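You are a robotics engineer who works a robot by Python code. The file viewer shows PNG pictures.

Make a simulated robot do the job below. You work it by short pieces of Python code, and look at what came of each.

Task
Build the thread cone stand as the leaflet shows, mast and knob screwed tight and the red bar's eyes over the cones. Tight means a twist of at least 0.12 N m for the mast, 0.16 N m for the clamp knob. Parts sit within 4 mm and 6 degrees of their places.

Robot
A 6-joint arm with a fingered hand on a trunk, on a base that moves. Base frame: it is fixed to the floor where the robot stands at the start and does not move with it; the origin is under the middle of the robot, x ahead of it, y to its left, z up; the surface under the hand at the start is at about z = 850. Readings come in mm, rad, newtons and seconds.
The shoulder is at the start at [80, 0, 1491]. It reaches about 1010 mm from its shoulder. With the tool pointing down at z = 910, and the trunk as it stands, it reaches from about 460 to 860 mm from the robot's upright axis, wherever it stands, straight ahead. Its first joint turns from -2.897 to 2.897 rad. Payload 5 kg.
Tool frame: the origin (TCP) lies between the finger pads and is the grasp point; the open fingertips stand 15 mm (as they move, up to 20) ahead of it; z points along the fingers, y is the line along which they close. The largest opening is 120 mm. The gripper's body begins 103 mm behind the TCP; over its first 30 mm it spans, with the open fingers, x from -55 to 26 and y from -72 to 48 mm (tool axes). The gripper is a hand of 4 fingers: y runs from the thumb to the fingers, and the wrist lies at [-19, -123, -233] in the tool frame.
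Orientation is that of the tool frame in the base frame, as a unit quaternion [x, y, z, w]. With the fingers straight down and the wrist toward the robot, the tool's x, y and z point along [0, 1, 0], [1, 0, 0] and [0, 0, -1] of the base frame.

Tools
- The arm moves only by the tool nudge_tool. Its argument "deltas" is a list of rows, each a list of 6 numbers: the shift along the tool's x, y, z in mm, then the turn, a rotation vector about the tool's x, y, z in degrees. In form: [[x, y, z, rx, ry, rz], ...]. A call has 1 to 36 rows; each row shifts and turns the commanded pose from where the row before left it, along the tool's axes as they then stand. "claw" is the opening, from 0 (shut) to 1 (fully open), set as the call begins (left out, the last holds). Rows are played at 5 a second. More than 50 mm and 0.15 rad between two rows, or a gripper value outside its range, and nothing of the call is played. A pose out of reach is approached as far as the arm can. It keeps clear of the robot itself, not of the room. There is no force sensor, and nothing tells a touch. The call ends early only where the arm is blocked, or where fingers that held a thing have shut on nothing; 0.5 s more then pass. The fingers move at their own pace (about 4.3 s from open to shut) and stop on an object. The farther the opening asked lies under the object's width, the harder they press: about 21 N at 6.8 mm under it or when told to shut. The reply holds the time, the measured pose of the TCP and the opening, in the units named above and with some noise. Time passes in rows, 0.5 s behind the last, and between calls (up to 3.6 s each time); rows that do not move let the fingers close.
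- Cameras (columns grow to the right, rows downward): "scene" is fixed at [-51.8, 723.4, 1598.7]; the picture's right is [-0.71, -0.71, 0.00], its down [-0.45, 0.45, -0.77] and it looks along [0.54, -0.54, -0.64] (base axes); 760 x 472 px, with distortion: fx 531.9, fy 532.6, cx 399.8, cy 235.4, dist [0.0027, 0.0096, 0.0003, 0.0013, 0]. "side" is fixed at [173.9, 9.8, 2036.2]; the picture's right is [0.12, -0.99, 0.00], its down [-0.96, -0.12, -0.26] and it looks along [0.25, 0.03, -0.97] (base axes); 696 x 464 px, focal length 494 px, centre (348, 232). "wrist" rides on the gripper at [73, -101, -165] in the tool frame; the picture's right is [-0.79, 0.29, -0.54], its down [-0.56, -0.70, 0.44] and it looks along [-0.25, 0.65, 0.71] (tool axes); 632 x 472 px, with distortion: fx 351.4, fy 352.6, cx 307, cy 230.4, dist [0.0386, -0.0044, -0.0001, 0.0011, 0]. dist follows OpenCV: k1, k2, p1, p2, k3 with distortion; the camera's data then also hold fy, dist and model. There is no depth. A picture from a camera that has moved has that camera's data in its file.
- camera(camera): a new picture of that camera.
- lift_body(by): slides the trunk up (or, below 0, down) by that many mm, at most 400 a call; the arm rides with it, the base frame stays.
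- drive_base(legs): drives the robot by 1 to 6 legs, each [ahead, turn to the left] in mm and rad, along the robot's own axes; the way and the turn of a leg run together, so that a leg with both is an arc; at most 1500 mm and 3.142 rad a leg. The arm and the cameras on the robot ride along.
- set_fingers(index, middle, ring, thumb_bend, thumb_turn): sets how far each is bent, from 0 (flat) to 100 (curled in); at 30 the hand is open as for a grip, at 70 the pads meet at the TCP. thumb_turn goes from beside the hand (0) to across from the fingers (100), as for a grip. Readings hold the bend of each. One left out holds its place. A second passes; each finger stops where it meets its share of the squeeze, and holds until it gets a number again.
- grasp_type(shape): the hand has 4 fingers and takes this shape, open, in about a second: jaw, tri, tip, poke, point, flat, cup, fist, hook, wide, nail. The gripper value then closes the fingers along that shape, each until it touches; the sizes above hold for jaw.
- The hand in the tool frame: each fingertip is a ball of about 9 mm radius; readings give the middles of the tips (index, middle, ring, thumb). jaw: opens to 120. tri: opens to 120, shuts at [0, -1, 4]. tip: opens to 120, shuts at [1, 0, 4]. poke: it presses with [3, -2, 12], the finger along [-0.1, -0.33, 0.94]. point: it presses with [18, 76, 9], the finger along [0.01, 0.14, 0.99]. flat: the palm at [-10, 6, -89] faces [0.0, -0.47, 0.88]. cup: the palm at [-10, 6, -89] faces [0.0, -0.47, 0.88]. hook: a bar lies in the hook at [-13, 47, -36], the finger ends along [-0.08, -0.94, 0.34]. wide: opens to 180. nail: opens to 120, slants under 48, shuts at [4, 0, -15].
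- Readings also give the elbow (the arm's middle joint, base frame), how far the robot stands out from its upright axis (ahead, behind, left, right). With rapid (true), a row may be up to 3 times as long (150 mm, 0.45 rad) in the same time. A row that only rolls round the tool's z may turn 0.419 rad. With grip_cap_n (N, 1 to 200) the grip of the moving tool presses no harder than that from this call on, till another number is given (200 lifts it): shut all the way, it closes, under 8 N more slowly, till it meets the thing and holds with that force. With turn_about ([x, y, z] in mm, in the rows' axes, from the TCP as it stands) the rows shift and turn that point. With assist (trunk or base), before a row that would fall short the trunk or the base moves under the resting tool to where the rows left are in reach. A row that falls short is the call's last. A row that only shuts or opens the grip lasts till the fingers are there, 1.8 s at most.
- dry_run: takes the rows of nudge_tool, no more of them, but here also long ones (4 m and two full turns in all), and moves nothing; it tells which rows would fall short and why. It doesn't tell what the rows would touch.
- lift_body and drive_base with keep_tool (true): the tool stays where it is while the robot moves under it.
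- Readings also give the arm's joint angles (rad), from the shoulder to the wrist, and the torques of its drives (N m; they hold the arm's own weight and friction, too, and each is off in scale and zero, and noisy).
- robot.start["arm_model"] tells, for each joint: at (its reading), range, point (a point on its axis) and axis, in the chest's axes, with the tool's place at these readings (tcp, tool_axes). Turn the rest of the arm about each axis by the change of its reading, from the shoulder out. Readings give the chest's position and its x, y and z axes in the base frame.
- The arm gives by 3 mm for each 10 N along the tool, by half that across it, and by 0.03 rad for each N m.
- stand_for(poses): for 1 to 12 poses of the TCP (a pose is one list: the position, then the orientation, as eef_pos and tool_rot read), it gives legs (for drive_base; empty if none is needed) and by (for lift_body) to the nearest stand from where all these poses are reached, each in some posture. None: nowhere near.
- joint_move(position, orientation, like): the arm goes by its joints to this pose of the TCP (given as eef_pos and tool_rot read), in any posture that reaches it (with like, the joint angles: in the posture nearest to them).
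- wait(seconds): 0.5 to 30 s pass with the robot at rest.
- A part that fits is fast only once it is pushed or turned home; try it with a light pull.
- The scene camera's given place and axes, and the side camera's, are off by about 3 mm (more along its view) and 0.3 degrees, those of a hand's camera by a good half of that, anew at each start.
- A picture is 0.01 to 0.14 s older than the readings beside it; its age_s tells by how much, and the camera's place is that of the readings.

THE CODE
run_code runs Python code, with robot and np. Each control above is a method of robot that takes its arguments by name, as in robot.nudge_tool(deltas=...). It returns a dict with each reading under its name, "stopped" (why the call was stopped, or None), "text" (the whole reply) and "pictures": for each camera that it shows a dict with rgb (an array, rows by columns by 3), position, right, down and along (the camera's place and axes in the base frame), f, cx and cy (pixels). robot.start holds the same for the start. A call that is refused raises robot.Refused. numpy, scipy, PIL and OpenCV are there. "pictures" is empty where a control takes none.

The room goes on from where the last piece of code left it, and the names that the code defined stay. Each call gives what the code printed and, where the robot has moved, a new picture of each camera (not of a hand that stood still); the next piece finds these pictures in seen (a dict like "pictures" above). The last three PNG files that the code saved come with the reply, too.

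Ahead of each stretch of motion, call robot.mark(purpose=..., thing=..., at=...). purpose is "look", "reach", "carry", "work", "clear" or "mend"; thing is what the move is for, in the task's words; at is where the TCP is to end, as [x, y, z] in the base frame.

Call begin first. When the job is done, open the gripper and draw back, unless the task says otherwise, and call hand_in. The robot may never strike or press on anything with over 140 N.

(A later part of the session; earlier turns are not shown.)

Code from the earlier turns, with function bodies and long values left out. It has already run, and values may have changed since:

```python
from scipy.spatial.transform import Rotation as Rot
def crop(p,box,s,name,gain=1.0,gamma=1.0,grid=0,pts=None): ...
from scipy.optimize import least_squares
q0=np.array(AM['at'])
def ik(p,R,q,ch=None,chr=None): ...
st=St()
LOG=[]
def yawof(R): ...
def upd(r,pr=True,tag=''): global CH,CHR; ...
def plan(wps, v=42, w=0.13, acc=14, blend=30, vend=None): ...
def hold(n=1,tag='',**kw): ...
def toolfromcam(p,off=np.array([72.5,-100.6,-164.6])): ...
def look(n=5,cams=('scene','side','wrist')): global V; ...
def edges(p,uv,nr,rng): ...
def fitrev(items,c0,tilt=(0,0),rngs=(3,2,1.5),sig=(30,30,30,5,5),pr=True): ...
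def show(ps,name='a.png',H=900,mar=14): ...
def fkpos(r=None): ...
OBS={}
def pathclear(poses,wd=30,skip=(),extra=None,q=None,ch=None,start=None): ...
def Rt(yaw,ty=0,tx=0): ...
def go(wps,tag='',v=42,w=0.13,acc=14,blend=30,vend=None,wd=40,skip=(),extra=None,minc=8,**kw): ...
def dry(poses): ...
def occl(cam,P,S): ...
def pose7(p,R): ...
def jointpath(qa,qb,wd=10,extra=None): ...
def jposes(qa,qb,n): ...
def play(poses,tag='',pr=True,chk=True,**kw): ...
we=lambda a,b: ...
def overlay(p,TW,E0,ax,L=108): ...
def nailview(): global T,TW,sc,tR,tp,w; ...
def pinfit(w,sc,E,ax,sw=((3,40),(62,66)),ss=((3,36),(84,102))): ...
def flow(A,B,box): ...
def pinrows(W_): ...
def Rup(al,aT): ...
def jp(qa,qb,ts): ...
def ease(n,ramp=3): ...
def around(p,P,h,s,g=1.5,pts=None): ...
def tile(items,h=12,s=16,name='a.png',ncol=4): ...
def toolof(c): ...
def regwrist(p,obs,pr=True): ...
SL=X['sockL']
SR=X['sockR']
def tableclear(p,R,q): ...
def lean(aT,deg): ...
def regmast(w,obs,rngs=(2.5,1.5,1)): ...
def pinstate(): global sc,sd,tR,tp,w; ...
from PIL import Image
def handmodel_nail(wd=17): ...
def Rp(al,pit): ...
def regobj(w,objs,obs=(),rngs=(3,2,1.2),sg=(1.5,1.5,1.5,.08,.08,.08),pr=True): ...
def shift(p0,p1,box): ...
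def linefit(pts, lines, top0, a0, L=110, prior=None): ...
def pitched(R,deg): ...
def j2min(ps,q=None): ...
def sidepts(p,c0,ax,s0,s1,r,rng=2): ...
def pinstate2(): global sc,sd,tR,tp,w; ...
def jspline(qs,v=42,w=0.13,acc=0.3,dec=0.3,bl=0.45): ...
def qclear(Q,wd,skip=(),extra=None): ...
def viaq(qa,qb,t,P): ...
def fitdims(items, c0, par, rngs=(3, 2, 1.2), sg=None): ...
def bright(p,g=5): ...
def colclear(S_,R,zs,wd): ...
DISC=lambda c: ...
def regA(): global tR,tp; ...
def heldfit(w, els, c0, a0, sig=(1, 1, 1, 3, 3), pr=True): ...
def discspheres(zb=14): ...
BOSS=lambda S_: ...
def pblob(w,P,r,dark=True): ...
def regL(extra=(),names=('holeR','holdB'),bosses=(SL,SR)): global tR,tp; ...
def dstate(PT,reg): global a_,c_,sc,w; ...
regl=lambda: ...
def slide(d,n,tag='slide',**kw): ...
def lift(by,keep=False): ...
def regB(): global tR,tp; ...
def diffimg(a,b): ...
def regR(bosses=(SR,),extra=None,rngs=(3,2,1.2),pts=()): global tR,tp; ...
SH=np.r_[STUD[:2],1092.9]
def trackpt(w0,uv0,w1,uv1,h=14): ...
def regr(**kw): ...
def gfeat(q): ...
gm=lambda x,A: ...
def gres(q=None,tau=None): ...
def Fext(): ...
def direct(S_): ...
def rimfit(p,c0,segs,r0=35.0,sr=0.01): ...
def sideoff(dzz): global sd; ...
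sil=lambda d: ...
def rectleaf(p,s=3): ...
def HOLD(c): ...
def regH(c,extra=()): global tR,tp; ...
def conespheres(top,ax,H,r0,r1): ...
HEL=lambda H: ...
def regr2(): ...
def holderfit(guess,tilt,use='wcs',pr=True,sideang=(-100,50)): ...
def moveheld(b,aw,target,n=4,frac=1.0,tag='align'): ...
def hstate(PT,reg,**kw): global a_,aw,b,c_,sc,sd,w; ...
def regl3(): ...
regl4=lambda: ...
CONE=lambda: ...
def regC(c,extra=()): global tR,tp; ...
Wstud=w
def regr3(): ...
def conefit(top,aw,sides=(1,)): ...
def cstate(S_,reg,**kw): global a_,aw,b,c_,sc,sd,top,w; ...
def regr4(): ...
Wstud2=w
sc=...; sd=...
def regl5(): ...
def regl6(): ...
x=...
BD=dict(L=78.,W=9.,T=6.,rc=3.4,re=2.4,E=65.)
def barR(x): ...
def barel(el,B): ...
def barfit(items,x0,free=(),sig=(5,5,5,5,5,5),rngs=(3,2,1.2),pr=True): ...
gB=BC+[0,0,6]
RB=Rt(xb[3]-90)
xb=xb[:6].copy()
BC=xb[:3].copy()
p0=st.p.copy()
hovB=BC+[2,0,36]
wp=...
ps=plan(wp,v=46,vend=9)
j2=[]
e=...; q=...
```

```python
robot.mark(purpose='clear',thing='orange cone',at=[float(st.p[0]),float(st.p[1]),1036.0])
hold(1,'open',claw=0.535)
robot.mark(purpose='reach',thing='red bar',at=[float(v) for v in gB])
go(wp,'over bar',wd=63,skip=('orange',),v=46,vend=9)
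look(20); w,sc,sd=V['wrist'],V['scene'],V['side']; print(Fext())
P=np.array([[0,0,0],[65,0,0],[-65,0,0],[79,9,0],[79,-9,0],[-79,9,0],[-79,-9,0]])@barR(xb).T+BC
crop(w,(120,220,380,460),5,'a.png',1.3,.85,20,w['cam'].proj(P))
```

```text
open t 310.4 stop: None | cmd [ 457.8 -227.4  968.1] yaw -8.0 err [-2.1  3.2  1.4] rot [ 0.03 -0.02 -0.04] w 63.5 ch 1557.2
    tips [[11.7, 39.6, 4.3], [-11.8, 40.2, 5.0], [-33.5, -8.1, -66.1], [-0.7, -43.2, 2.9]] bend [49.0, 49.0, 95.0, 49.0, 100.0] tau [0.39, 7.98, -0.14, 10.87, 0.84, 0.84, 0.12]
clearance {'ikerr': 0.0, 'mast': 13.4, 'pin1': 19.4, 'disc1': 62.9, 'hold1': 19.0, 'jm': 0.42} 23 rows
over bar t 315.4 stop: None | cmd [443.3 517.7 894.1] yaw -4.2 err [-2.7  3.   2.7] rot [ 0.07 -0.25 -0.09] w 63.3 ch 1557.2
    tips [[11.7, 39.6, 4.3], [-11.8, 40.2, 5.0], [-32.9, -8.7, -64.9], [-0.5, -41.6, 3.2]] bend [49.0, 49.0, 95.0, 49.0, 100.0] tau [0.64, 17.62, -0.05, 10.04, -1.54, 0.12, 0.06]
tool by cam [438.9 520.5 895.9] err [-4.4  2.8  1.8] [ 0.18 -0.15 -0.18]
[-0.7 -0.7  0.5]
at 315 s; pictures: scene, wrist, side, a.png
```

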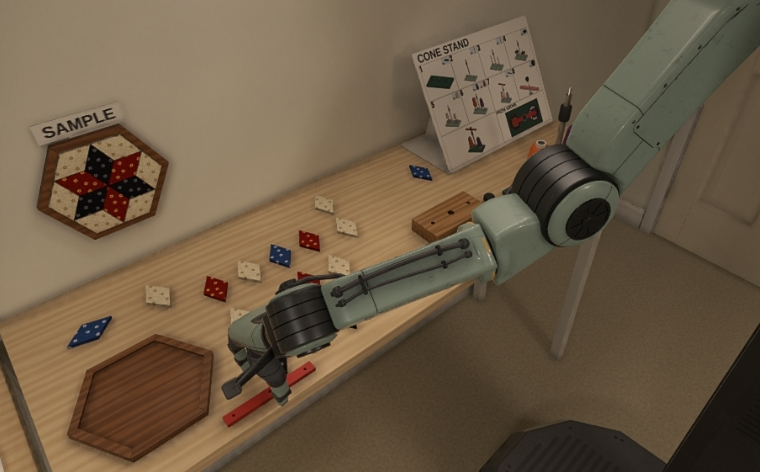

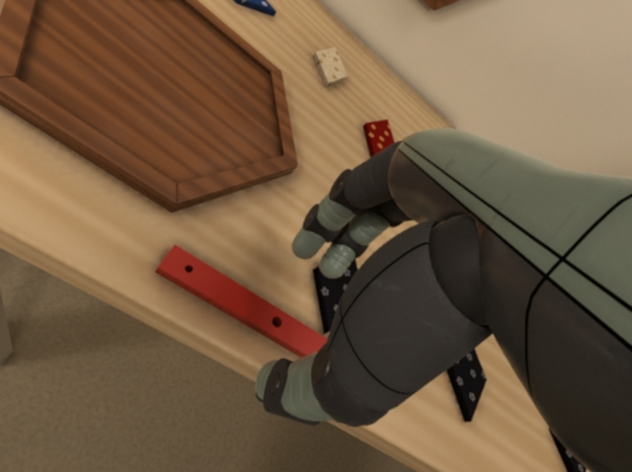

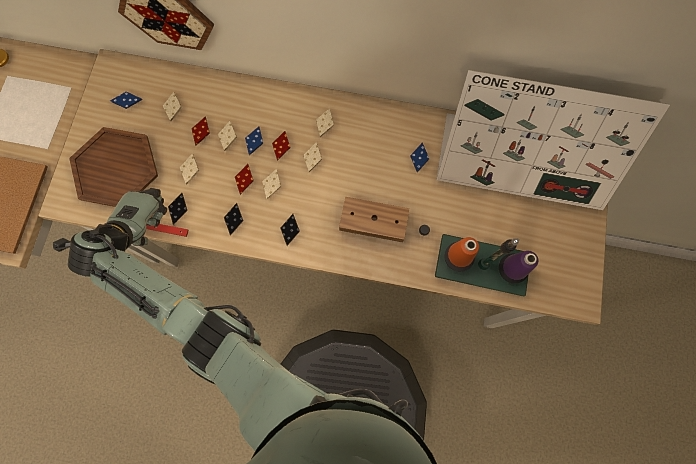

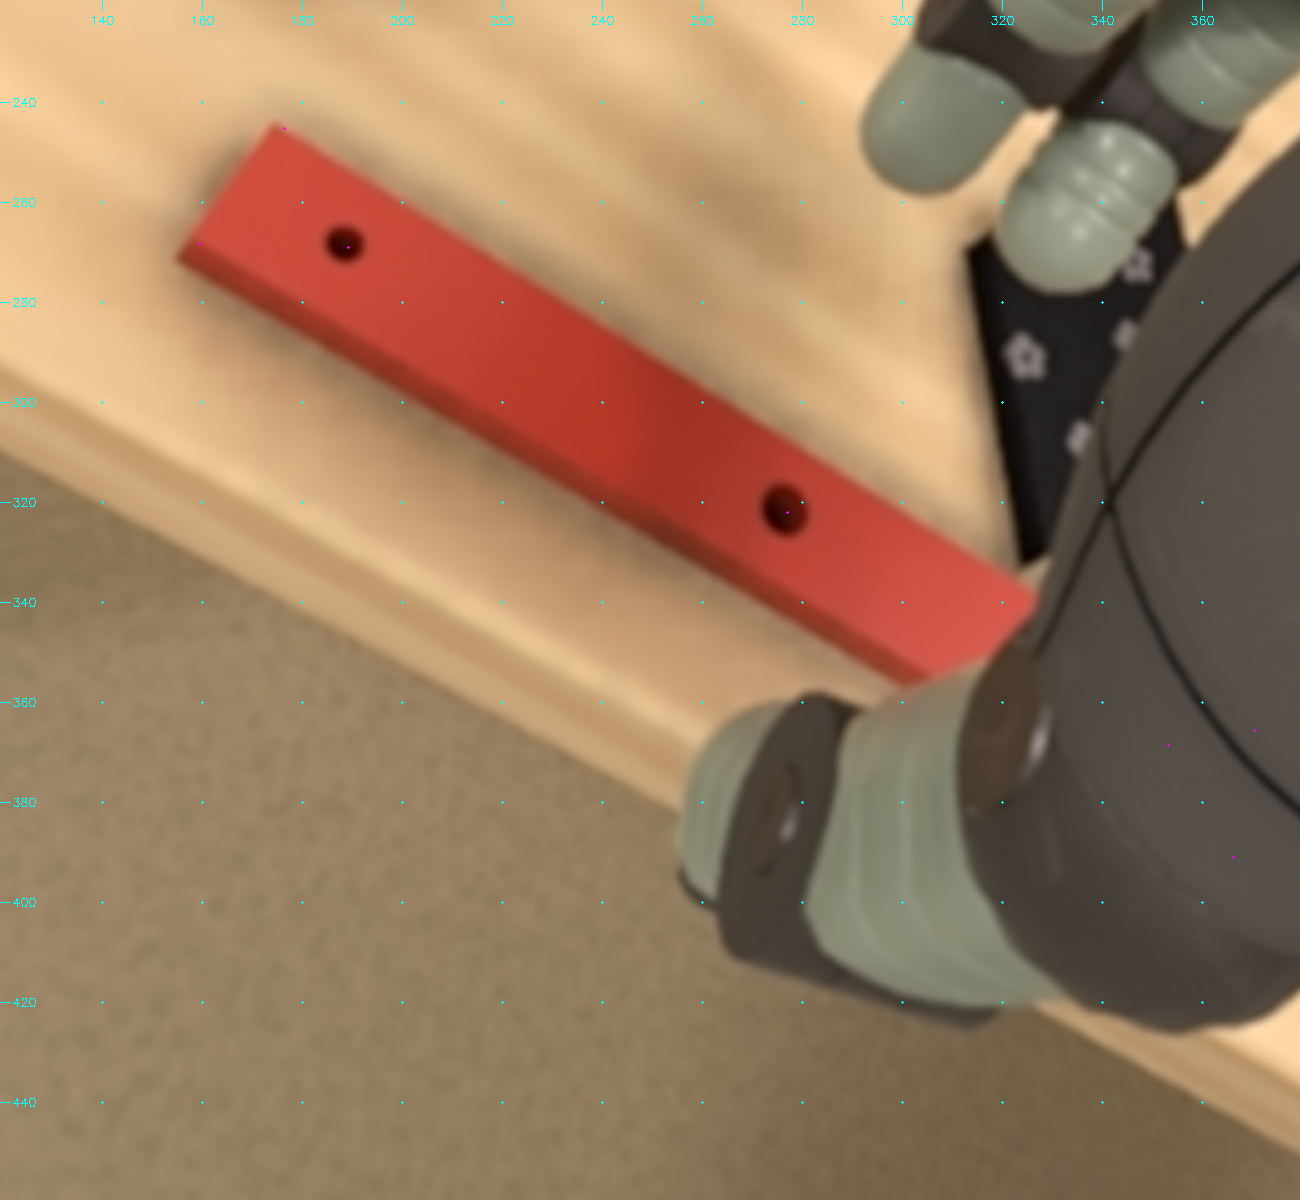

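```python
BW=[('l',-1,0,-25,74),('l',1,0,-25,74),('l',1,1,-25,74),('e',1,0),('h',0),('h',1)]
tp,tR=toolof(w['cam'])
xw=barfit([(w,e) for e in BW],xb,free=('L','W','T','rc','re'),sig=(2,2,2,1,.1,.1),rngs=(1.5,1.2,1)); show([w],'a.png',900)
print('bar in tool',tR.T@(xw[:3]-tp), 'yaw tool',yawof(tR))
xj=barfit([(w,e) for e in BW]+[(sc,('l',-1,0,20,72)),(sc,('l',1,0,20,72)),(sc,('l',1,1,20,72)),(sc,('h',1)),(sc,('h',-1))],xb,free=('L','W','T','rc','re'),sig=(2,2,2,1,.1,.1),rngs=(1.5,1.2,1))
for S_ in (SL,SR):
    x=fitrev([(sd,('c',-.7,7.3,-180,170)),(sd,('c',-100.4,29.1,-70,70)),(sd,('s',-91.5,-14,29,20.6,(1,-1)))],S_+[0,0,117],(0,0),rngs=(2,1.2,1),sig=(3,3,.3,1,1)); print(x[:3]-S_)
```

```text
bar [441.33, 518.21, 858.23, 85.81, -0.0, 0.0, 79.93, 9.02, 7.55, 3.32, 2.18] sd [0.24, 0.13, 0.47, 0.07, 0.1, 0.1, 0.16, 0.05, 0.18, 0.09, 0.08] rms [0.09, 0.12, 0.06, 0.06, 0.16, 0.14]
bar in tool [-2.03410446  2.2383876  35.75675899] yaw tool -4.405571059990656
bar [441.37, 518.15, 858.14, 85.81, 0.01, -0.0, 79.99, 9.03, 7.57, 3.32, 2.2] sd [0.19, 0.11, 0.37, 0.07, 0.1, 0.1, 0.15, 0.05, 0.17, 0.09, 0.07] rms [0.08, 0.13, 0.07, 0.07, 0.16, 0.15, 0.05, 0.04, 0.08, 0.14, 0.13]
fit [ 451.83 -225.92  999.94    0.11   -0.03] sd [0.24 0.22 0.3  0.25 0.24] rms px [0.08, 0.16, 0.24]
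[  1.11699541  -0.48824654 117.03846332]
fit [ 437.32 -355.33  999.95   -0.15   -0.08] sd [0.23 0.24 0.31 0.25 0.26] rms px [0.07, 0.24, 0.26]
[ -0.53212922  -0.59892396 117.05119224]
at 315 s; pictures: a.png
```

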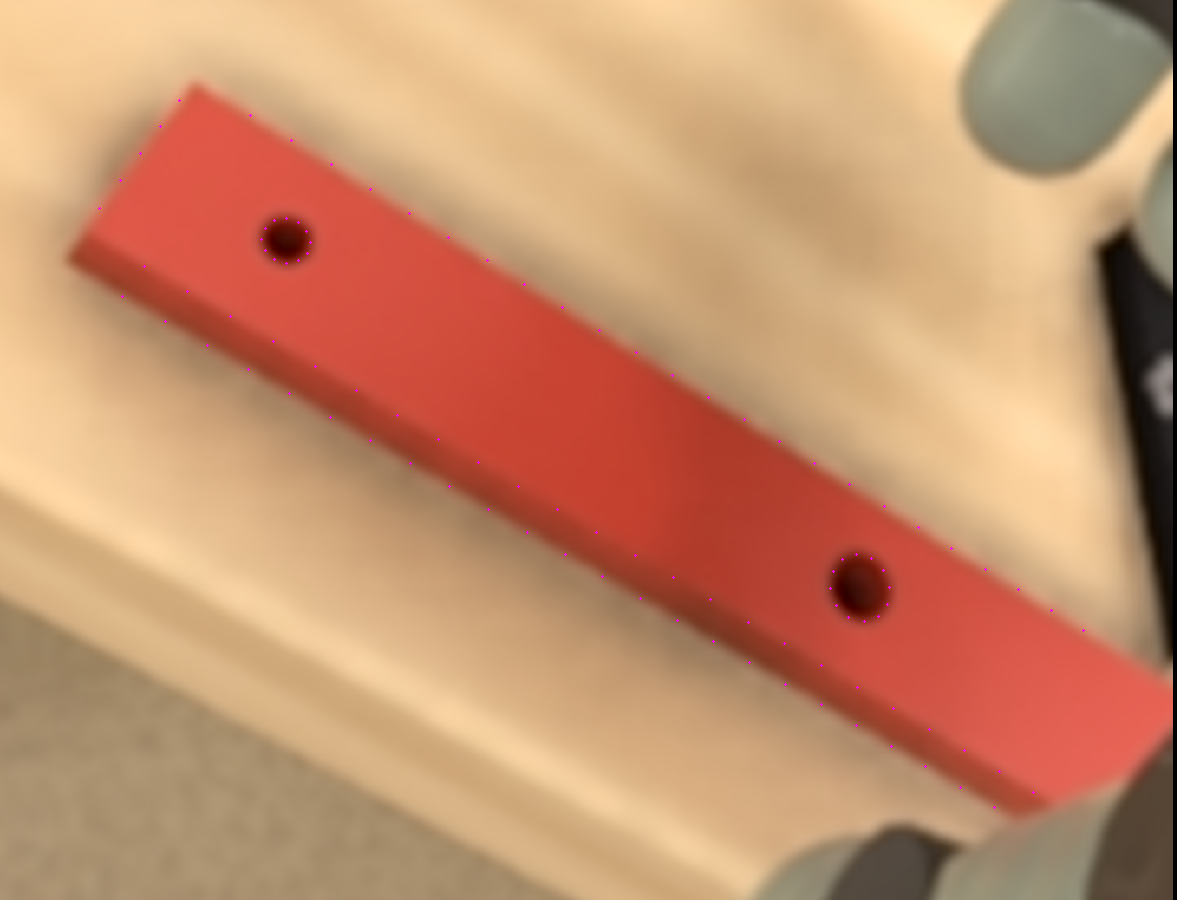

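```python
BD.update(L=80.,W=9.02,T=7.6,rc=3.32,re=2.2); xb=xj[:6].copy()
d=xb[:3]-tR@np.array([0,-1,6.0])-tp; print(d); p0=st.p.copy()
play([(p0+d*[min(1,t*1.8),min(1,t*1.8),t],st.R) for t in ease(5,2)],'down',claw=0.29); print(Fext())
def barT(x0=None,els=None,sig=(2,2,2,1,.1,.1),pr=True):
    global w,sc,sd,tp,tR,xw
    look(20); w,sc,sd=V['wrist'],V['scene'],V['side']; tp,tR=toolof(w['cam'])
    if x0 is None: x0=np.r_[tp+tR@BT[0],Rot.from_matrix(tR@BT[1]).as_euler('ZYX',degrees=True)]
    xw=barfit([(w,e) for e in (els or BW2)],x0,sig=sig,rngs=(3,2,1.2,1),pr=pr); show([w],'a.png',900,50)
    print('bar in tool',(tR.T@(xw[:3]-tp)).round(2)); return tR.T@(xw[:3]-tp),tR.T@barR(xw)
BW2=[('l',-1,0,22,74),('l',1,0,15,74),('l',1,1,15,74),('e',1,0),('h',0),('h',1)]
BT=barT(xb)
```

```text
[  3.16874394  -2.23874669 -29.84240735]
down t 316.9 stop: None | cmd [446.5 515.5 864.3] yaw -4.2 err [-1.2  4.2  3. ] rot [ 0.16 -0.17 -0.09] w 34.9 ch 1556.6
    tips [[10.9, 26.1, 5.3], [-11.9, 25.0, 4.6], [-33.1, -9.0, -65.4], [-0.1, -26.3, 2.9]] bend [59.0, 59.0, 95.0, 58.0, 100.0] tau [0.41, 17.75, 0.11, 9.83, -1.59, 0.04, 0.06]
[-0.5 -0.7  0.3]
tool by cam [443.1 518.5 868.4] err [-3.4  3.1  4.1] [ 0.1  -0.13 -0.22]
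bar [441.53, 518.71, 859.25, 85.84, 0.01, -0.0] sd [0.16, 0.07, 0.27, 0.11, 0.1, 0.1] rms [0.1, 0.13, 0.06, 0.14, 0.12, 0.14]
bar in tool [ 0.26 -1.87  7.21]
at 317 s; pictures: scene, wrist, side, a.png
```

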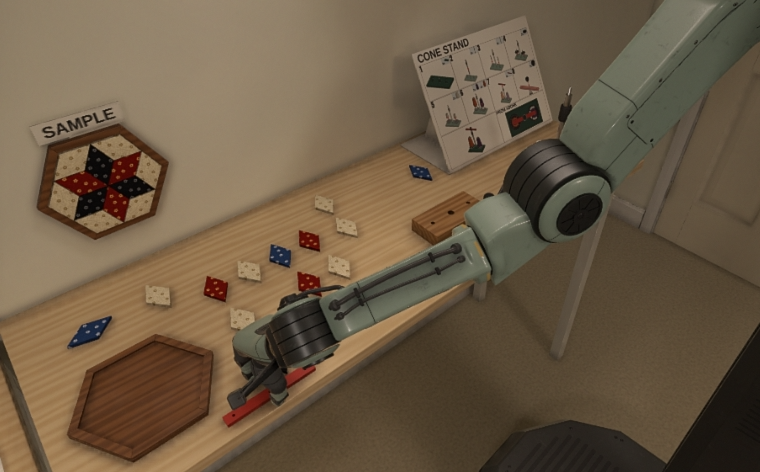

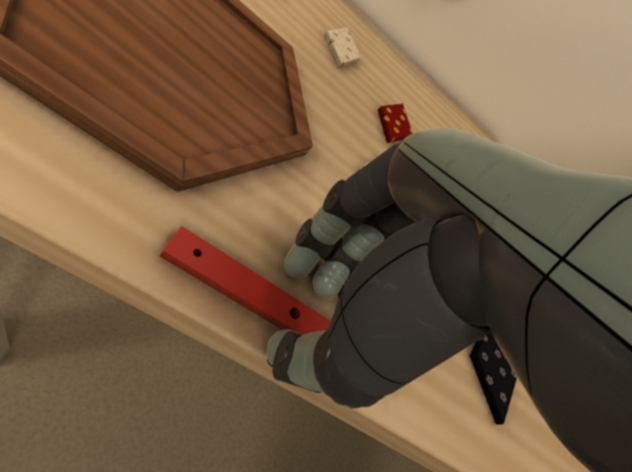

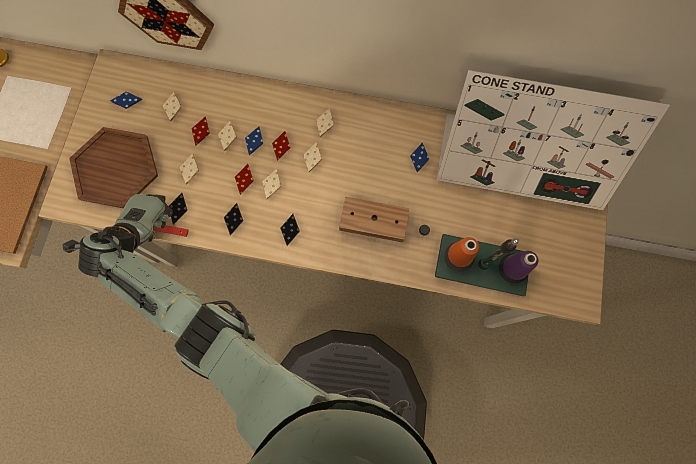

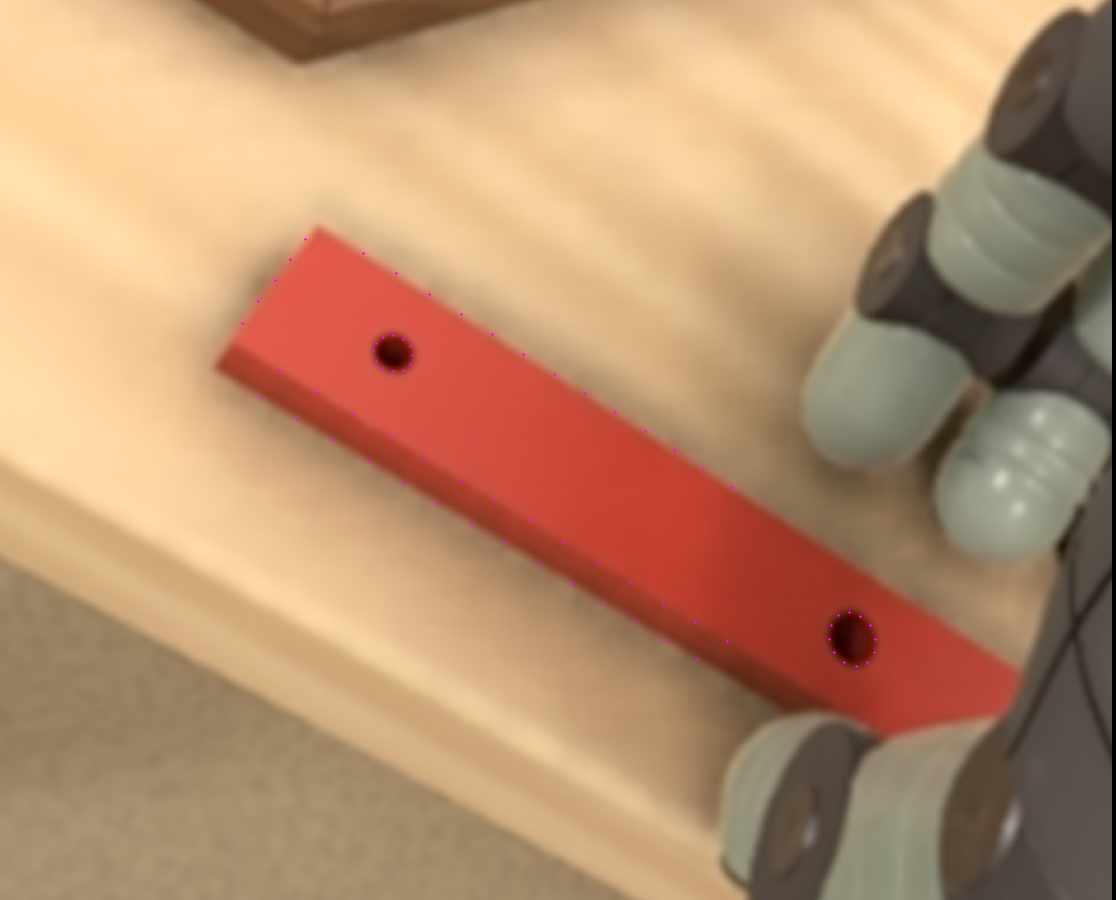

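```python
slide([-0.8,0.2,-2.6],1); F=Fext(); print(F,st.r['fingertips'])
BT=barT(xb)
```

```text
[-0.6 -1.   0.1] [[10.6, 26.6, 5.2], [-11.4, 26.1, 4.0], [-32.5, -9.1, -64.7], [-0.5, -27.6, 3.6]]
tool by cam [442.6 517.  865.5] err [-3.1  1.4  3.8] [ 0.22 -0.22 -0.19]
bar [441.13, 517.1, 858.58, 85.75, 0.01, -0.0] sd [0.16, 0.07, 0.27, 0.11, 0.1, 0.1] rms [0.12, 0.13, 0.06, 0.1, 0.13, 0.17]
bar in tool [ 0.14 -1.78  4.96]
at 317 s; pictures: scene, wrist, side, a.png
```

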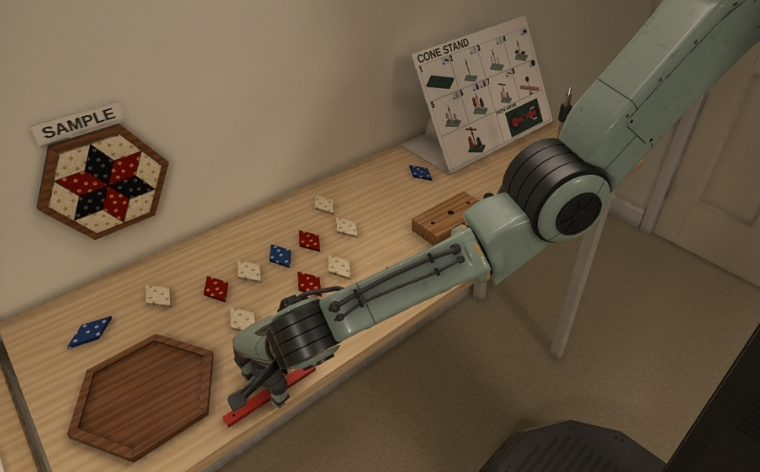

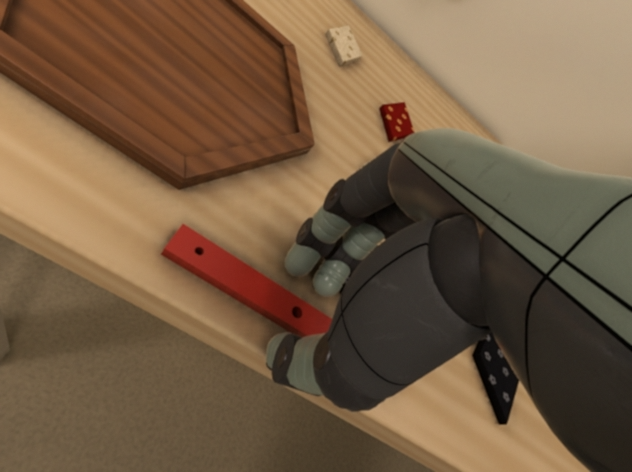

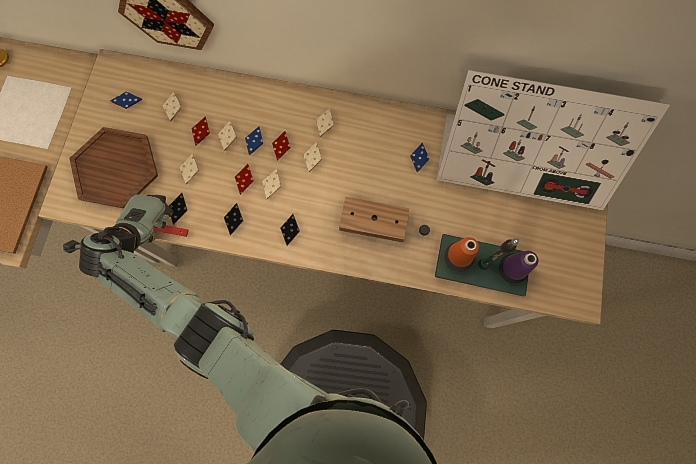

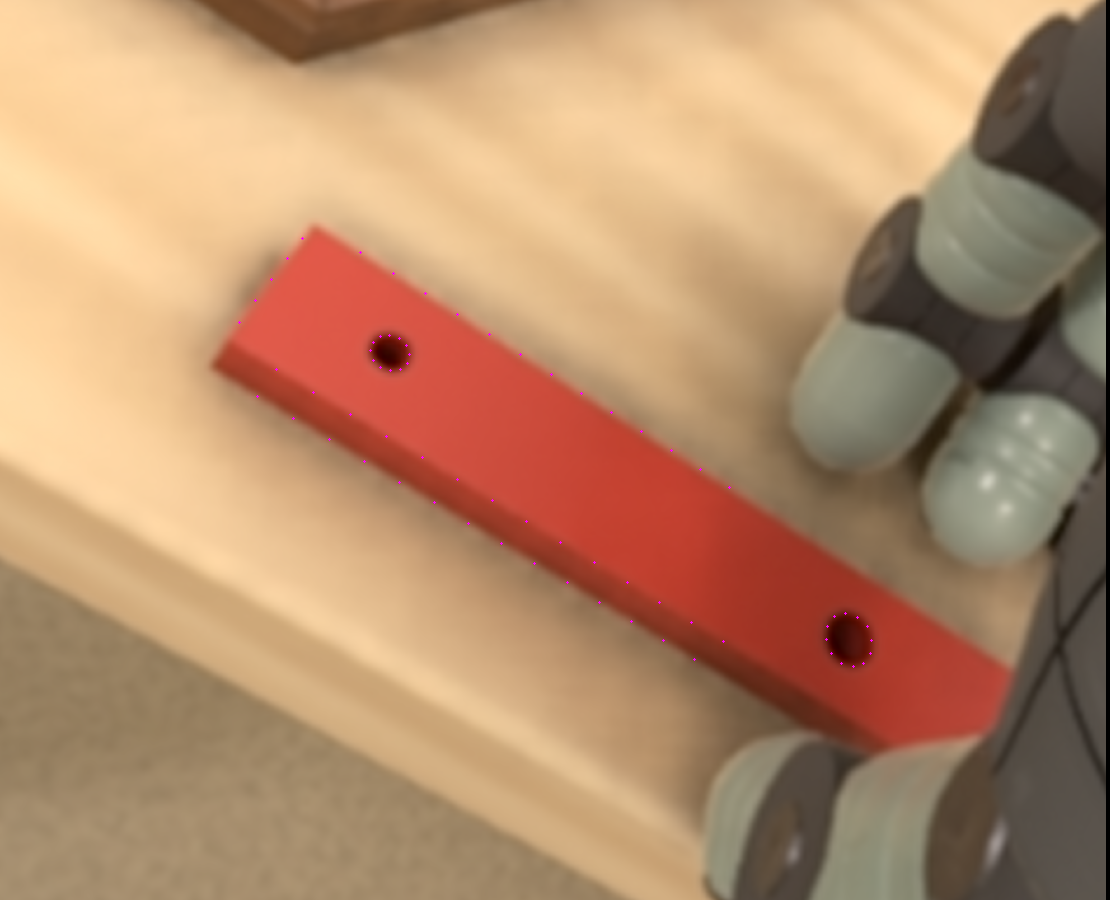

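```python
hold(3,'shut',claw=0,grip_cap_n=7); print(Fext())
BT=barT(sig=(2,2,2,3,2,4))
```

```text
shut t 319.6 stop: None | cmd [445.7 515.7 861.7] yaw -4.2 err [-1.4  3.   4.1] rot [ 0.16 -0.17 -0.09] w 11.9 ch 1556.6
    tips [[11.1, 12.1, 5.2], [-10.6, 11.1, 4.8], [-33.4, -8.0, -71.8], [0.0, -19.0, 3.6]] bend [68.0, 68.0, 99.0, 64.0, 100.0] tau [0.2, 17.24, -0.15, 8.68, -1.21, 0.11, 0.12]
[-0.4 -1.4  2.6]
tool by cam [441.9 518.  865.1] err [-3.7  2.4  3.4] [ 0.21 -0.03 -0.18]
bar [438.54, 518.79, 857.4, 83.96, 0.05, -0.1] sd [0.23, 0.08, 0.39, 0.42, 0.73, 0.61] rms [0.08, 0.11, 0.07, 0.1, 0.22, 0.15]
bar in tool [ 0.7  -3.73  5.74]
at 320 s; pictures: scene, wrist, side, a.png
```

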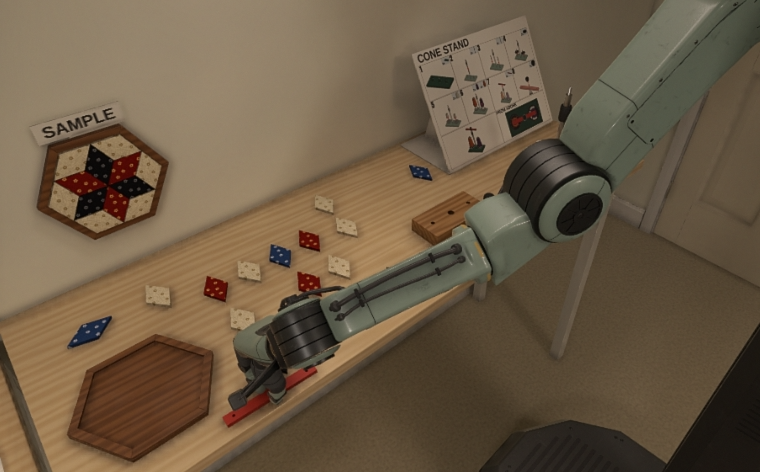

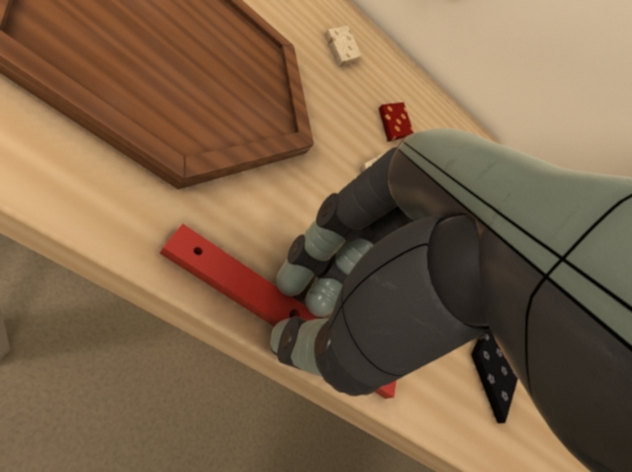

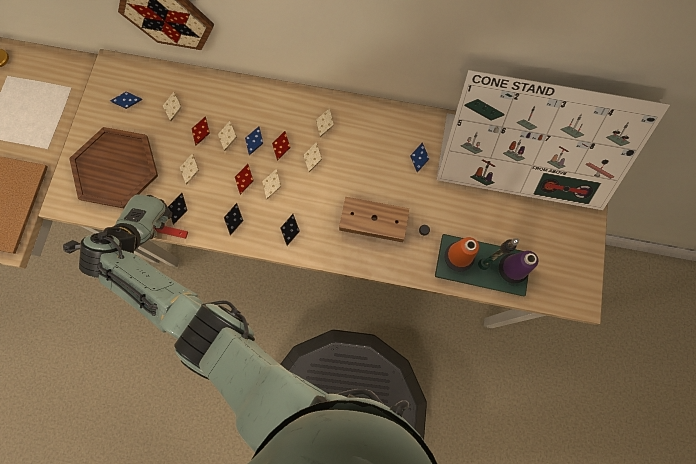

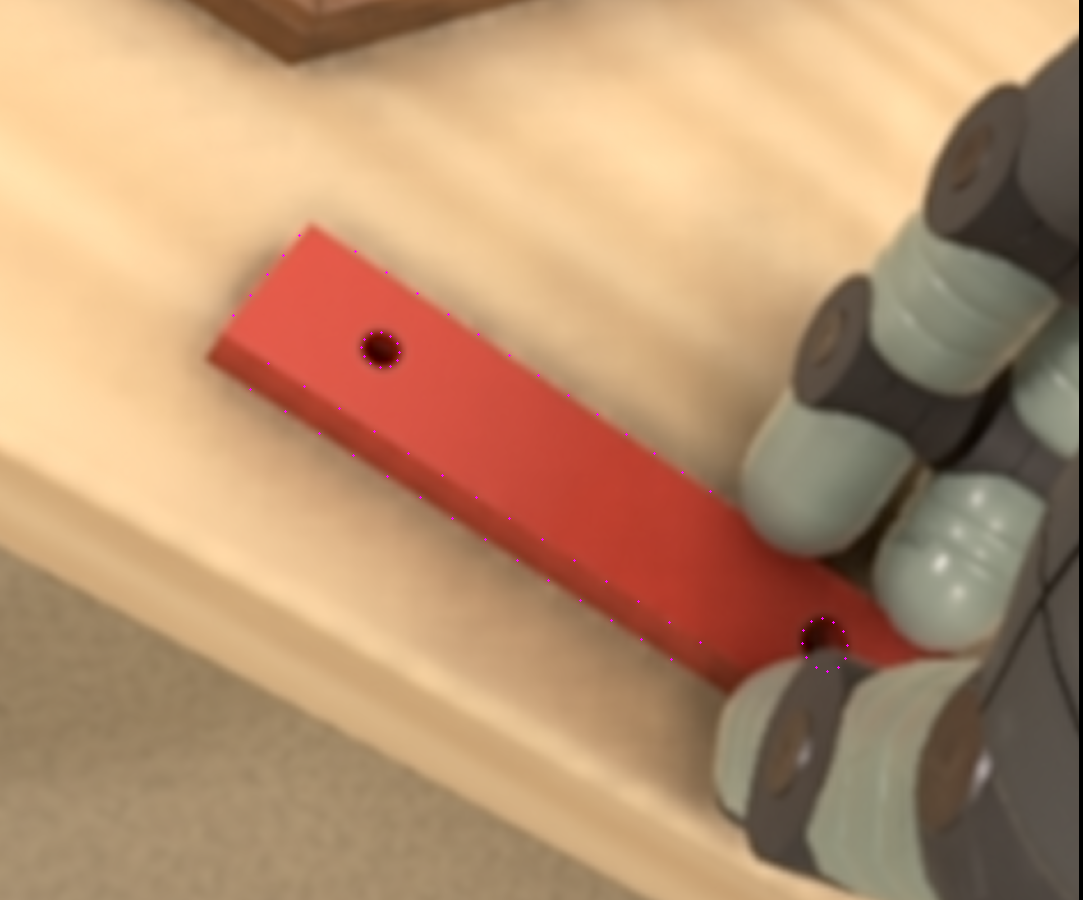

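```python
robot.mark(purpose='carry',thing='red bar',at=[float(SH[0]),float(SH[1]),1105.0])
slide([-1,0,16],3,'lift'); print(Fext(),st.r['fingertips'])
BW2=[('l',-1,0,22,74),('l',1,0,18,74),('l',1,1,18,74),('e',1,0),('h',0,-130,0),('h',1)]
BT=barT(sig=(2,2,2,3,3,6))
crop(w,(350,360,420,420),12,'b.png',1.4,.8,10,w['cam'].proj(np.array([[-80,9,0],[-80,-9,0],[-80,9,-7.6]])@barR(xw).T+xw[:3]))
```

```text
clock: 320.8
eef_pos: [443.0, 519.5, 880.3]
tool_rot: [0.733, 0.68, 0.002, 0.0]
gripper_width: 0.0
shape: tri
bend: [70.0, 71.0, 95.0, 68.0, 100.0]
fingertips: [[10.7, 5.4, 4.9], [-11.6, 4.8, 5.1], [-33.2, -7.5, -65.0], [0.1, -12.1, 3.0]]
joint angles: [-1.133, 0.524, 0.0, 0.831, -0.656, -1.18, 1.414]
joint torques: [0.28, 18.26, 0.05, 9.51, -1.61, 0.12, 0.09]
elbow: [179.9, 216.6, 1223.1]
joints allow a turn about the tool's z of: [0.349, -2.094]
trunk travel left (down, up): [-836.0, 4.0]
robot x, y, heading: [0.3, -2.8, 0.004]
stands out: [497.0, 296.0, 619.0, 338.0]
chest position: [0.1, -0.1, 1556.6]
chest axes: [[1.0, 0.0, -0.0001], [0.0, 1.0, -0.0003], [0.0001, 0.0003, 1.0]]
stopped in row 3: the held thing left the tool; the commanded pose is now the measured one
Traceback (most recent call last):
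  File "code196", line 2, in <module>
    slide([-1,0,16],3,'lift'); print(Fext(),st.r['fingertips'])
    ~~~~~^^^^^^^^^^^^^^^^^^^^
  File "code118", line 2, in slide
    p0=st.p.copy(); return play([(p0+np.array(d,float)*t,st.R) for t in ease(n,2)],tag,pr=False,**kw)
                           ~~~~^^^^^^^^^^^^^^^^^^^^^^^^^^^^^^^^^^^^^^^^^^^^^^^^^^^^^^^^^^^^^^^^^^^^^^
  File "code43", line 9, in play
    if r['stopped'] or 'out of reach' in r['text'] or np.linalg.norm(st.mp-st.p)>14: print(r['text']); raise RuntimeError('stopped')
                                                                                                       ^^^^^^^^^^^^^^^^^^^^^^^^^^^^^
RuntimeError: stopped
at 321 s; pictures: scene, wrist, side
```

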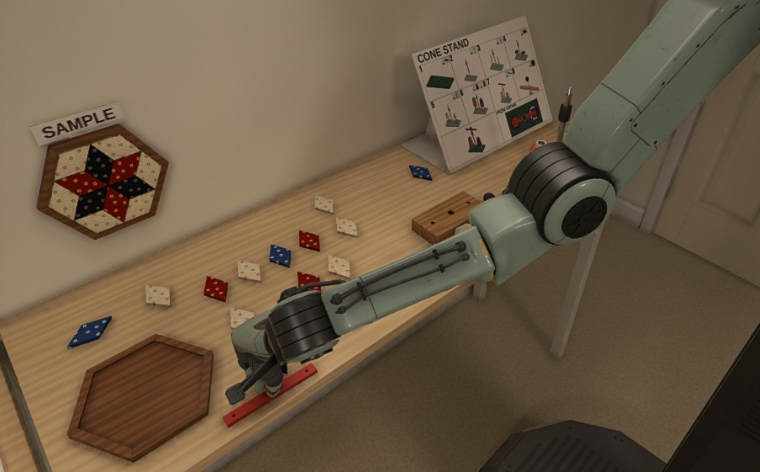

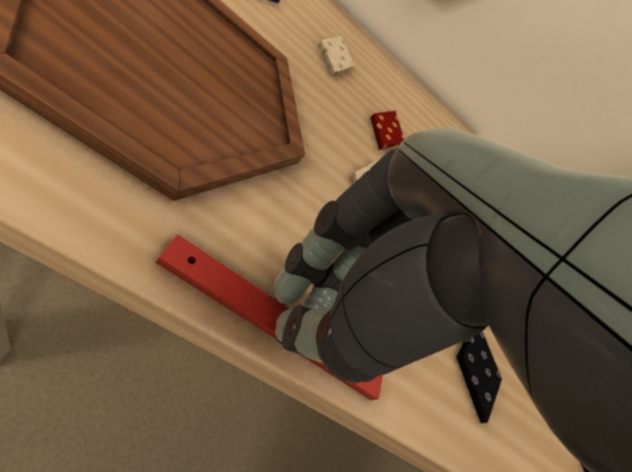

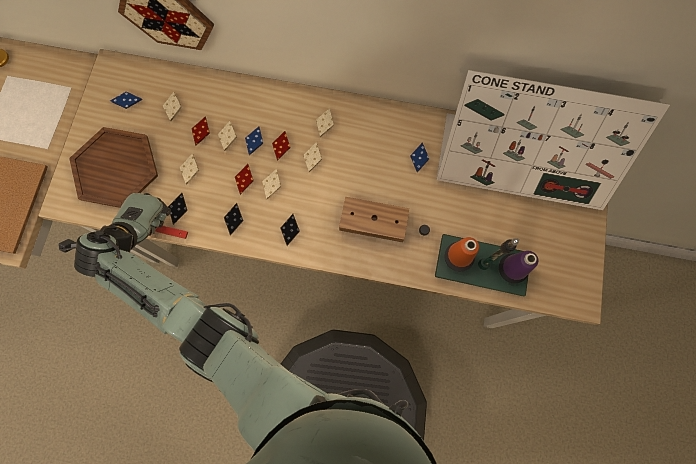

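```python
st.p=st.mp.copy(); st.R=st.mR.copy()
look(20); w,sc,sd=V['wrist'],V['scene'],V['side']; tp,tR=toolof(w['cam']); print(tp,yawof(tR),toolfromcam(w)[0],fkpos())
print(np.degrees(Rot.from_matrix(toolfromcam(w)[1]@Rt(-4.2).T).as_rotvec()),np.degrees(Rot.from_matrix(st.R@Rt(-4.2).T).as_rotvec()))
xb=barfit([(w,e) for e in [('l',-1,0,12,74),('l',1,0,8,74),('l',1,1,8,74),('e',1,0),('h',1)]]+[(sc,('l',-1,0,20,72)),(sc,('l',1,0,20,72)),(sc,('l',1,1,20,72)),(sc,('l',1,1,-72,-25)),(sc,('h',1)),(sc,('h',-1))],[438.5,518.5,858,84,0,0],sig=(3,3,2,3,.1,.1),rngs=(5,3,1.5,1.2,1)); show([w,sc],'a.png',600)
for l in LOG:
    if l['r'].get('shape')=='nail': print(l['tag'],round(l['r']['clock'],1),l['p'].round(1),l['r']['gripper_width'],l['r']['fingertips'])
```

```text
tool by cam [441.  518.6 881.5] err [-2.  -0.9  1.2] [ 0.07  0.01 -0.08]
[441.31434899 518.34074246 879.53281241] -4.395430512599735 [441.03281218 518.57553748 881.45458971] [442.60041878 518.45855811 880.05731472]
[ 0.22103044 -0.15736777 -0.17254288] [ 0.15603381 -0.16791237 -0.09618303]
bar [439.24, 518.63, 857.95, 83.67, 0.0, -0.03] sd [0.28, 0.08, 0.48, 0.11, 0.1, 0.1] rms [0.25, 0.14, 0.14, 0.16, 0.19, 0.17, 0.17, 0.2, 0.13, 0.16, 0.2]
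 125.3 [ 424. -187.  912.] 114.1 [[1.8, 67.4, 3.4], [-12.7, -4.9, -51.1], [-33.5, -9.7, -67.2], [0.4, -68.5, 2.1]]
narrow 129.1 [ 423.9 -192.6  899.7] 17.5 [[4.2, 18.4, -15.2], [-11.4, -5.6, -55.3], [-32.7, -8.2, -64.6], [2.6, -18.9, -17.2]]
down 130.6 [ 424.3 -192.6  860.9] 17.5 [[4.2, 18.4, -15.2], [-11.4, -5.6, -55.3], [-32.7, -8.2, -64.6], [2.6, -18.9, -17.2]]
touch 131.2 [ 424.6 -190.6  858.5] 17.5 [[4.2, 18.4, -15.2], [-11.4, -5.6, -55.3], [-32.7, -8.2, -64.6], [2.6, -18.9, -17.2]]
dz 131.6 [ 424.6 -190.6  857.3] 17.5 [[4.2, 18.4, -15.2], [-11.4, -5.6, -55.3], [-32.7, -8.2, -64.6], [2.6, -18.9, -17.2]]
touch 132.2 [ 425.1 -190.6  856.1] 17.6 [[5.5, 17.3, -15.3], [-11.4, -5.6, -55.3], [-32.7, -8.2, -64.6], [2.6, -18.9, -17.2]]
touch 133.0 [ 425.6 -190.6  854.9] 18.0 [[4.3, 16.2, -14.7], [-11.4, -5.6, -55.3], [-32.7, -8.2, -64.6], [2.6, -18.9, -17.2]]
shut 134.9 [ 425.6 -190.6  854.9] 3.4 [[6.1, 8.8, -14.8], [-11.4, -5.0, -63.5], [-33.4, -8.3, -72.0], [3.4, -13.0, -16.6]]
lift 135.8 [ 425.6 -190.6  861.9] 2.2 [[6.2, 8.4, -15.0], [-11.1, -4.6, -66.8], [-33.1, -5.6, -76.9], [3.4, -13.0, -16.6]]
 137.3 [ 425.6 -190.6  861.9] 1.6 [[4.9, 8.1, -14.5], [-11.1, -4.6, -66.8], [-33.1, -5.6, -76.9], [3.4, -13.0, -16.6]]
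 140.3 [ 425.6 -190.6  861.9] 2.2 [[6.5, 8.1, -15.1], [-11.1, -4.6, -66.8], [-33.1, -5.6, -76.9], [3.4, -13.0, -16.6]]
lift 142.8 [ 455.6 -165.6  936.9] 2.1 [[6.5, 8.1, -15.1], [-11.1, -4.6, -66.8], [-33.1, -5.6, -76.9], [3.4, -13.0, -16.6]]
swing 147.7 [ 552.4 -186.1  970.6] 1.5 [[6.5, 8.1, -15.1], [-11.1, -4.6, -66.8], [-33.1, -5.6, -76.9], [2.9, -13.4, -15.8]]
to socket 150.4 [ 464.9 -231.4  945.2] 1.5 [[6.5, 8.1, -15.1], [-11.1, -4.6, -66.8], [-33.1, -5.6, -76.9], [2.9, -13.4, -15.8]]
lower 151.0 [ 464.1 -230.3  940.2] 1.5 [[6.5, 8.1, -15.1], [-11.1, -4.6, -66.8], [-33.1, -5.6, -76.9], [2.9, -13.4, -15.8]]
in 152.1 [ 464.1 -231.   935.6] 1.5 [[6.5, 8.1, -15.1], [-11.1, -4.6, -66.8], [-33.1, -5.6, -76.9], [2.9, -13.4, -15.8]]
in 152.9 [ 463.3 -230.7  930.6] 2.0 [[6.5, 8.1, -15.1], [-11.1, -4.6, -66.8], [-33.1, -5.6, -76.9], [3.0, -13.0, -16.4]]
in 153.7 [ 462.9 -230.5  927.6] 2.2 [[6.5, 8.1, -15.1], [-11.1, -4.6, -66.8], [-33.1, -5.6, -76.9], [3.0, -13.0, -16.4]]
in 154.4 [ 462.5 -230.3  925.1] 2.1 [[6.5, 8.1, -15.1], [-11.1, -4.6, -66.8], [-33.1, -5.6, -76.9], [3.0, -13.0, -16.4]]
in 155.0 [ 462.1 -230.2  922.6] 2.1 [[6.5, 8.1, -15.1], [-11.1, -4.6, -66.8], [-33.1, -5.6, -76.9], [3.0, -13.0, -16.4]]
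dz 155.9 [ 462.1 -230.2  919.6] 1.5 [[6.5, 8.1, -15.1], [-11.1, -4.6, -66.8], [-33.1, -5.6, -76.9], [3.0, -13.0, -16.4]]
open 157.4 [ 462.1 -230.2  919.6] 16.7 [[3.8, 17.2, -14.0], [-11.0, -4.3, -57.1], [-33.1, -9.2, -63.7], [2.4, -18.2, -16.1]]
to pin2 160.6 [506.5  31.6 944.6] 22.2 [[4.1, 19.6, -14.0], [-11.1, -3.4, -56.0], [-33.0, -7.4, -64.7], [3.2, -20.6, -15.9]]
around pin2 161.9 [538.9  40.2 943.1] 22.2 [[4.1, 19.6, -14.0], [-11.1, -3.4, -56.0], [-33.0, -7.4, -64.7], [3.2, -20.6, -15.9]]
shut 162.7 [539.8  40.6 943.1] 8.5 [[5.1, 10.3, -14.2], [-11.1, -3.4, -56.0], [-33.0, -7.4, -64.7], [3.4, -15.9, -15.9]]
shut 163.8 [539.8  40.6 943.1] 0.0 [[6.0, 6.9, -14.0], [-11.5, -4.2, -63.8], [-33.5, -8.4, -72.8], [3.2, -13.8, -15.9]]
lift 165.1 [537.   39.6 959.1] 0.0 [[5.2, 6.4, -14.6], [-10.4, -3.3, -68.1], [-33.0, -6.8, -76.0], [3.2, -13.8, -15.9]]
wait 167.1 [537.   39.6 959.1] 0.0 [[5.2, 6.4, -14.6], [-10.4, -3.3, -68.1], [-33.0, -6.8, -76.0], [3.2, -13.8, -15.9]]
lift 168.3 [537.   39.6 985.1] 0.0 [[5.2, 6.4, -14.6], [-10.4, -3.3, -68.1], [-33.0, -6.8, -76.0], [3.2, -13.8, -15.9]]
carry pin2 172.9 [ 449.5 -358.4  983.2] 0.0 [[5.2, 6.4, -14.6], [-10.4, -3.3, -68.1], [-33.0, -6.8, -76.0], [3.2, -13.8, -15.9]]
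lower 174.0 [ 448.8 -360.2  972.4] 0.0 [[5.2, 6.4, -14.6], [-10.4, -3.3, -68.1], [-33.0, -6.8, -76.0], [3.2, -13.8, -15.9]]
in 175.2 [ 449.9 -359.2  964.4] 0.0 [[5.2, 6.4, -14.6], [-10.4, -3.3, -68.1], [-33.0, -6.8, -76.0], [3.2, -13.8, -15.9]]
in 176.5 [ 449.  -357.6  945.4] 0.0 [[5.2, 6.4, -14.6], [-10.4, -3.3, -68.1], [-33.0, -6.8, -76.0], [3.2, -13.8, -15.9]]
dz 177.1 [ 449.  -357.6  943.2] 0.0 [[5.2, 6.4, -14.6], [-10.4, -3.3, -68.1], [-33.0, -6.8, -76.0], [3.2, -13.8, -15.9]]
open 178.6 [ 449.  -357.6  943.2] 17.9 [[3.8, 18.5, -14.5], [-12.8, -3.3, -55.7], [-33.6, -7.6, -66.4], [2.8, -18.9, -16.5]]
swing to disc 185.2 [655.  -22.6 916.9] 17.8 [[3.8, 18.5, -14.5], [-10.7, -4.1, -55.9], [-33.6, -7.6, -66.4], [2.8, -18.9, -16.5]]
at 321 s; pictures: a.png
```

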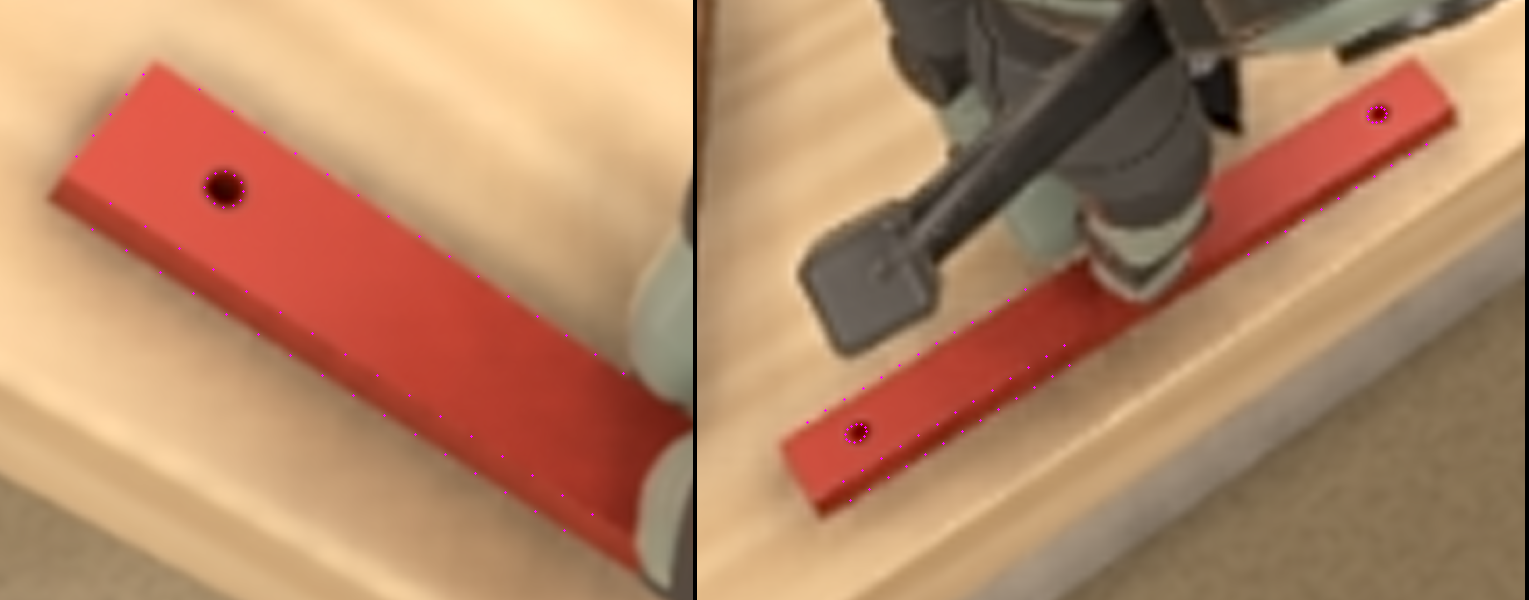

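```python
RB=Rt(xb[3]-90); NB=np.array([3.8,-0.8,-13.8]); gB=xb[:3]-RB@NB
robot.mark(purpose='mend',thing='red bar',at=[float(v) for v in gB])
off=tp-st.p
upd(robot.grasp_type(shape='nail'),True,'nail'); handmodel=handmodel_nail
hold(2,'narrow',claw=0.24)
if st.r['gripper_width']>50: hold(1,'narrow')
assert st.r['gripper_width']<52
p0,R0_=st.p.copy(),st.R.copy(); d=gB+[0,0,5]-np.array([-3.2,2.5,1.8])-p0; rv=Rot.from_matrix(RB@R0_.T).as_rotvec(); print(d,tableclear(gB,RB,ik(gB,RB,st.q)[0]))
play([(p0+d*[min(1,t*2.5),min(1,t*2.5),t],Rot.from_rotvec(rv*min(1,t*2.5)).as_matrix()@R0_) for t in ease(5,2)],'down'); print(Fext())
look(20); w,sc,sd=V['wrist'],V['scene'],V['side']; tp,tR=toolof(w['cam'])
P=np.array([[0,0,0],[65,0,0],[-65,0,0],[80,9,0],[80,-9,0],[-80,9,0],[-80,-9,0]])@barR(xb).T+xb[:3]
crop(w,(150,200,410,440),5,'a.png',1.3,.85,20,w['cam'].proj(P))
```

```text
nail t 321.7 stop: None | cmd [443.  519.5 880.3] yaw -4.3 err [ 0.  -0.1  0.2] rot [0. 0. 0.] w 112.4 ch 1556.6
    tips [[1.8, 64.3, 5.4], [-10.9, -6.4, -52.3], [-33.2, -7.5, -65.0], [0.8, -66.8, 2.8]] bend [32.0, 91.0, 95.0, 32.0, 97.0] tau [0.23, 17.91, -0.07, 9.43, -1.63, 0.17, 0.1]
narrow t 324.6 stop: None | cmd [443.  519.5 880.3] yaw -4.3 err [ 0.1 -0.1  0.1] rot [0. 0. 0.] w 28.5 ch 1556.6
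    tips [[4.5, 23.9, -14.6], [-11.1, -3.0, -55.8], [-33.2, -7.5, -65.0], [2.9, -25.1, -15.6]] bend [71.0, 93.0, 95.0, 48.0, 100.0] tau [0.23, 17.88, -0.07, 9.45, -1.6, 0.15, 0.08]
[ -0.1860475   -7.23511582 -32.94816348] (8, [7.0, 38.0, -25.0], 532)
down t 325.9 stop: None | cmd [442.8 512.3 847.4] yaw -6.3 err [ 0.9 -2.8 -1.5] rot [ 0.07 -0.25  0.01] w 28.7 ch 1556.6
    tips [[3.9, 23.5, -15.1], [-11.1, -3.0, -55.8], [-33.2, -7.5, -65.0], [2.9, -25.1, -15.6]] bend [71.0, 93.0, 95.0, 48.0, 100.0] tau [-0.1, 18.08, -0.06, 9.6, -1.63, -0.05, 0.1]
[ 0.2 -0.7 -0.5]
tool by cam [441.1 509.3 847.3] err [-1.7 -2.9 -0.1] [ 0.11 -0.15  0.05]
at 326 s; pictures: scene, wrist, side, a.png
```

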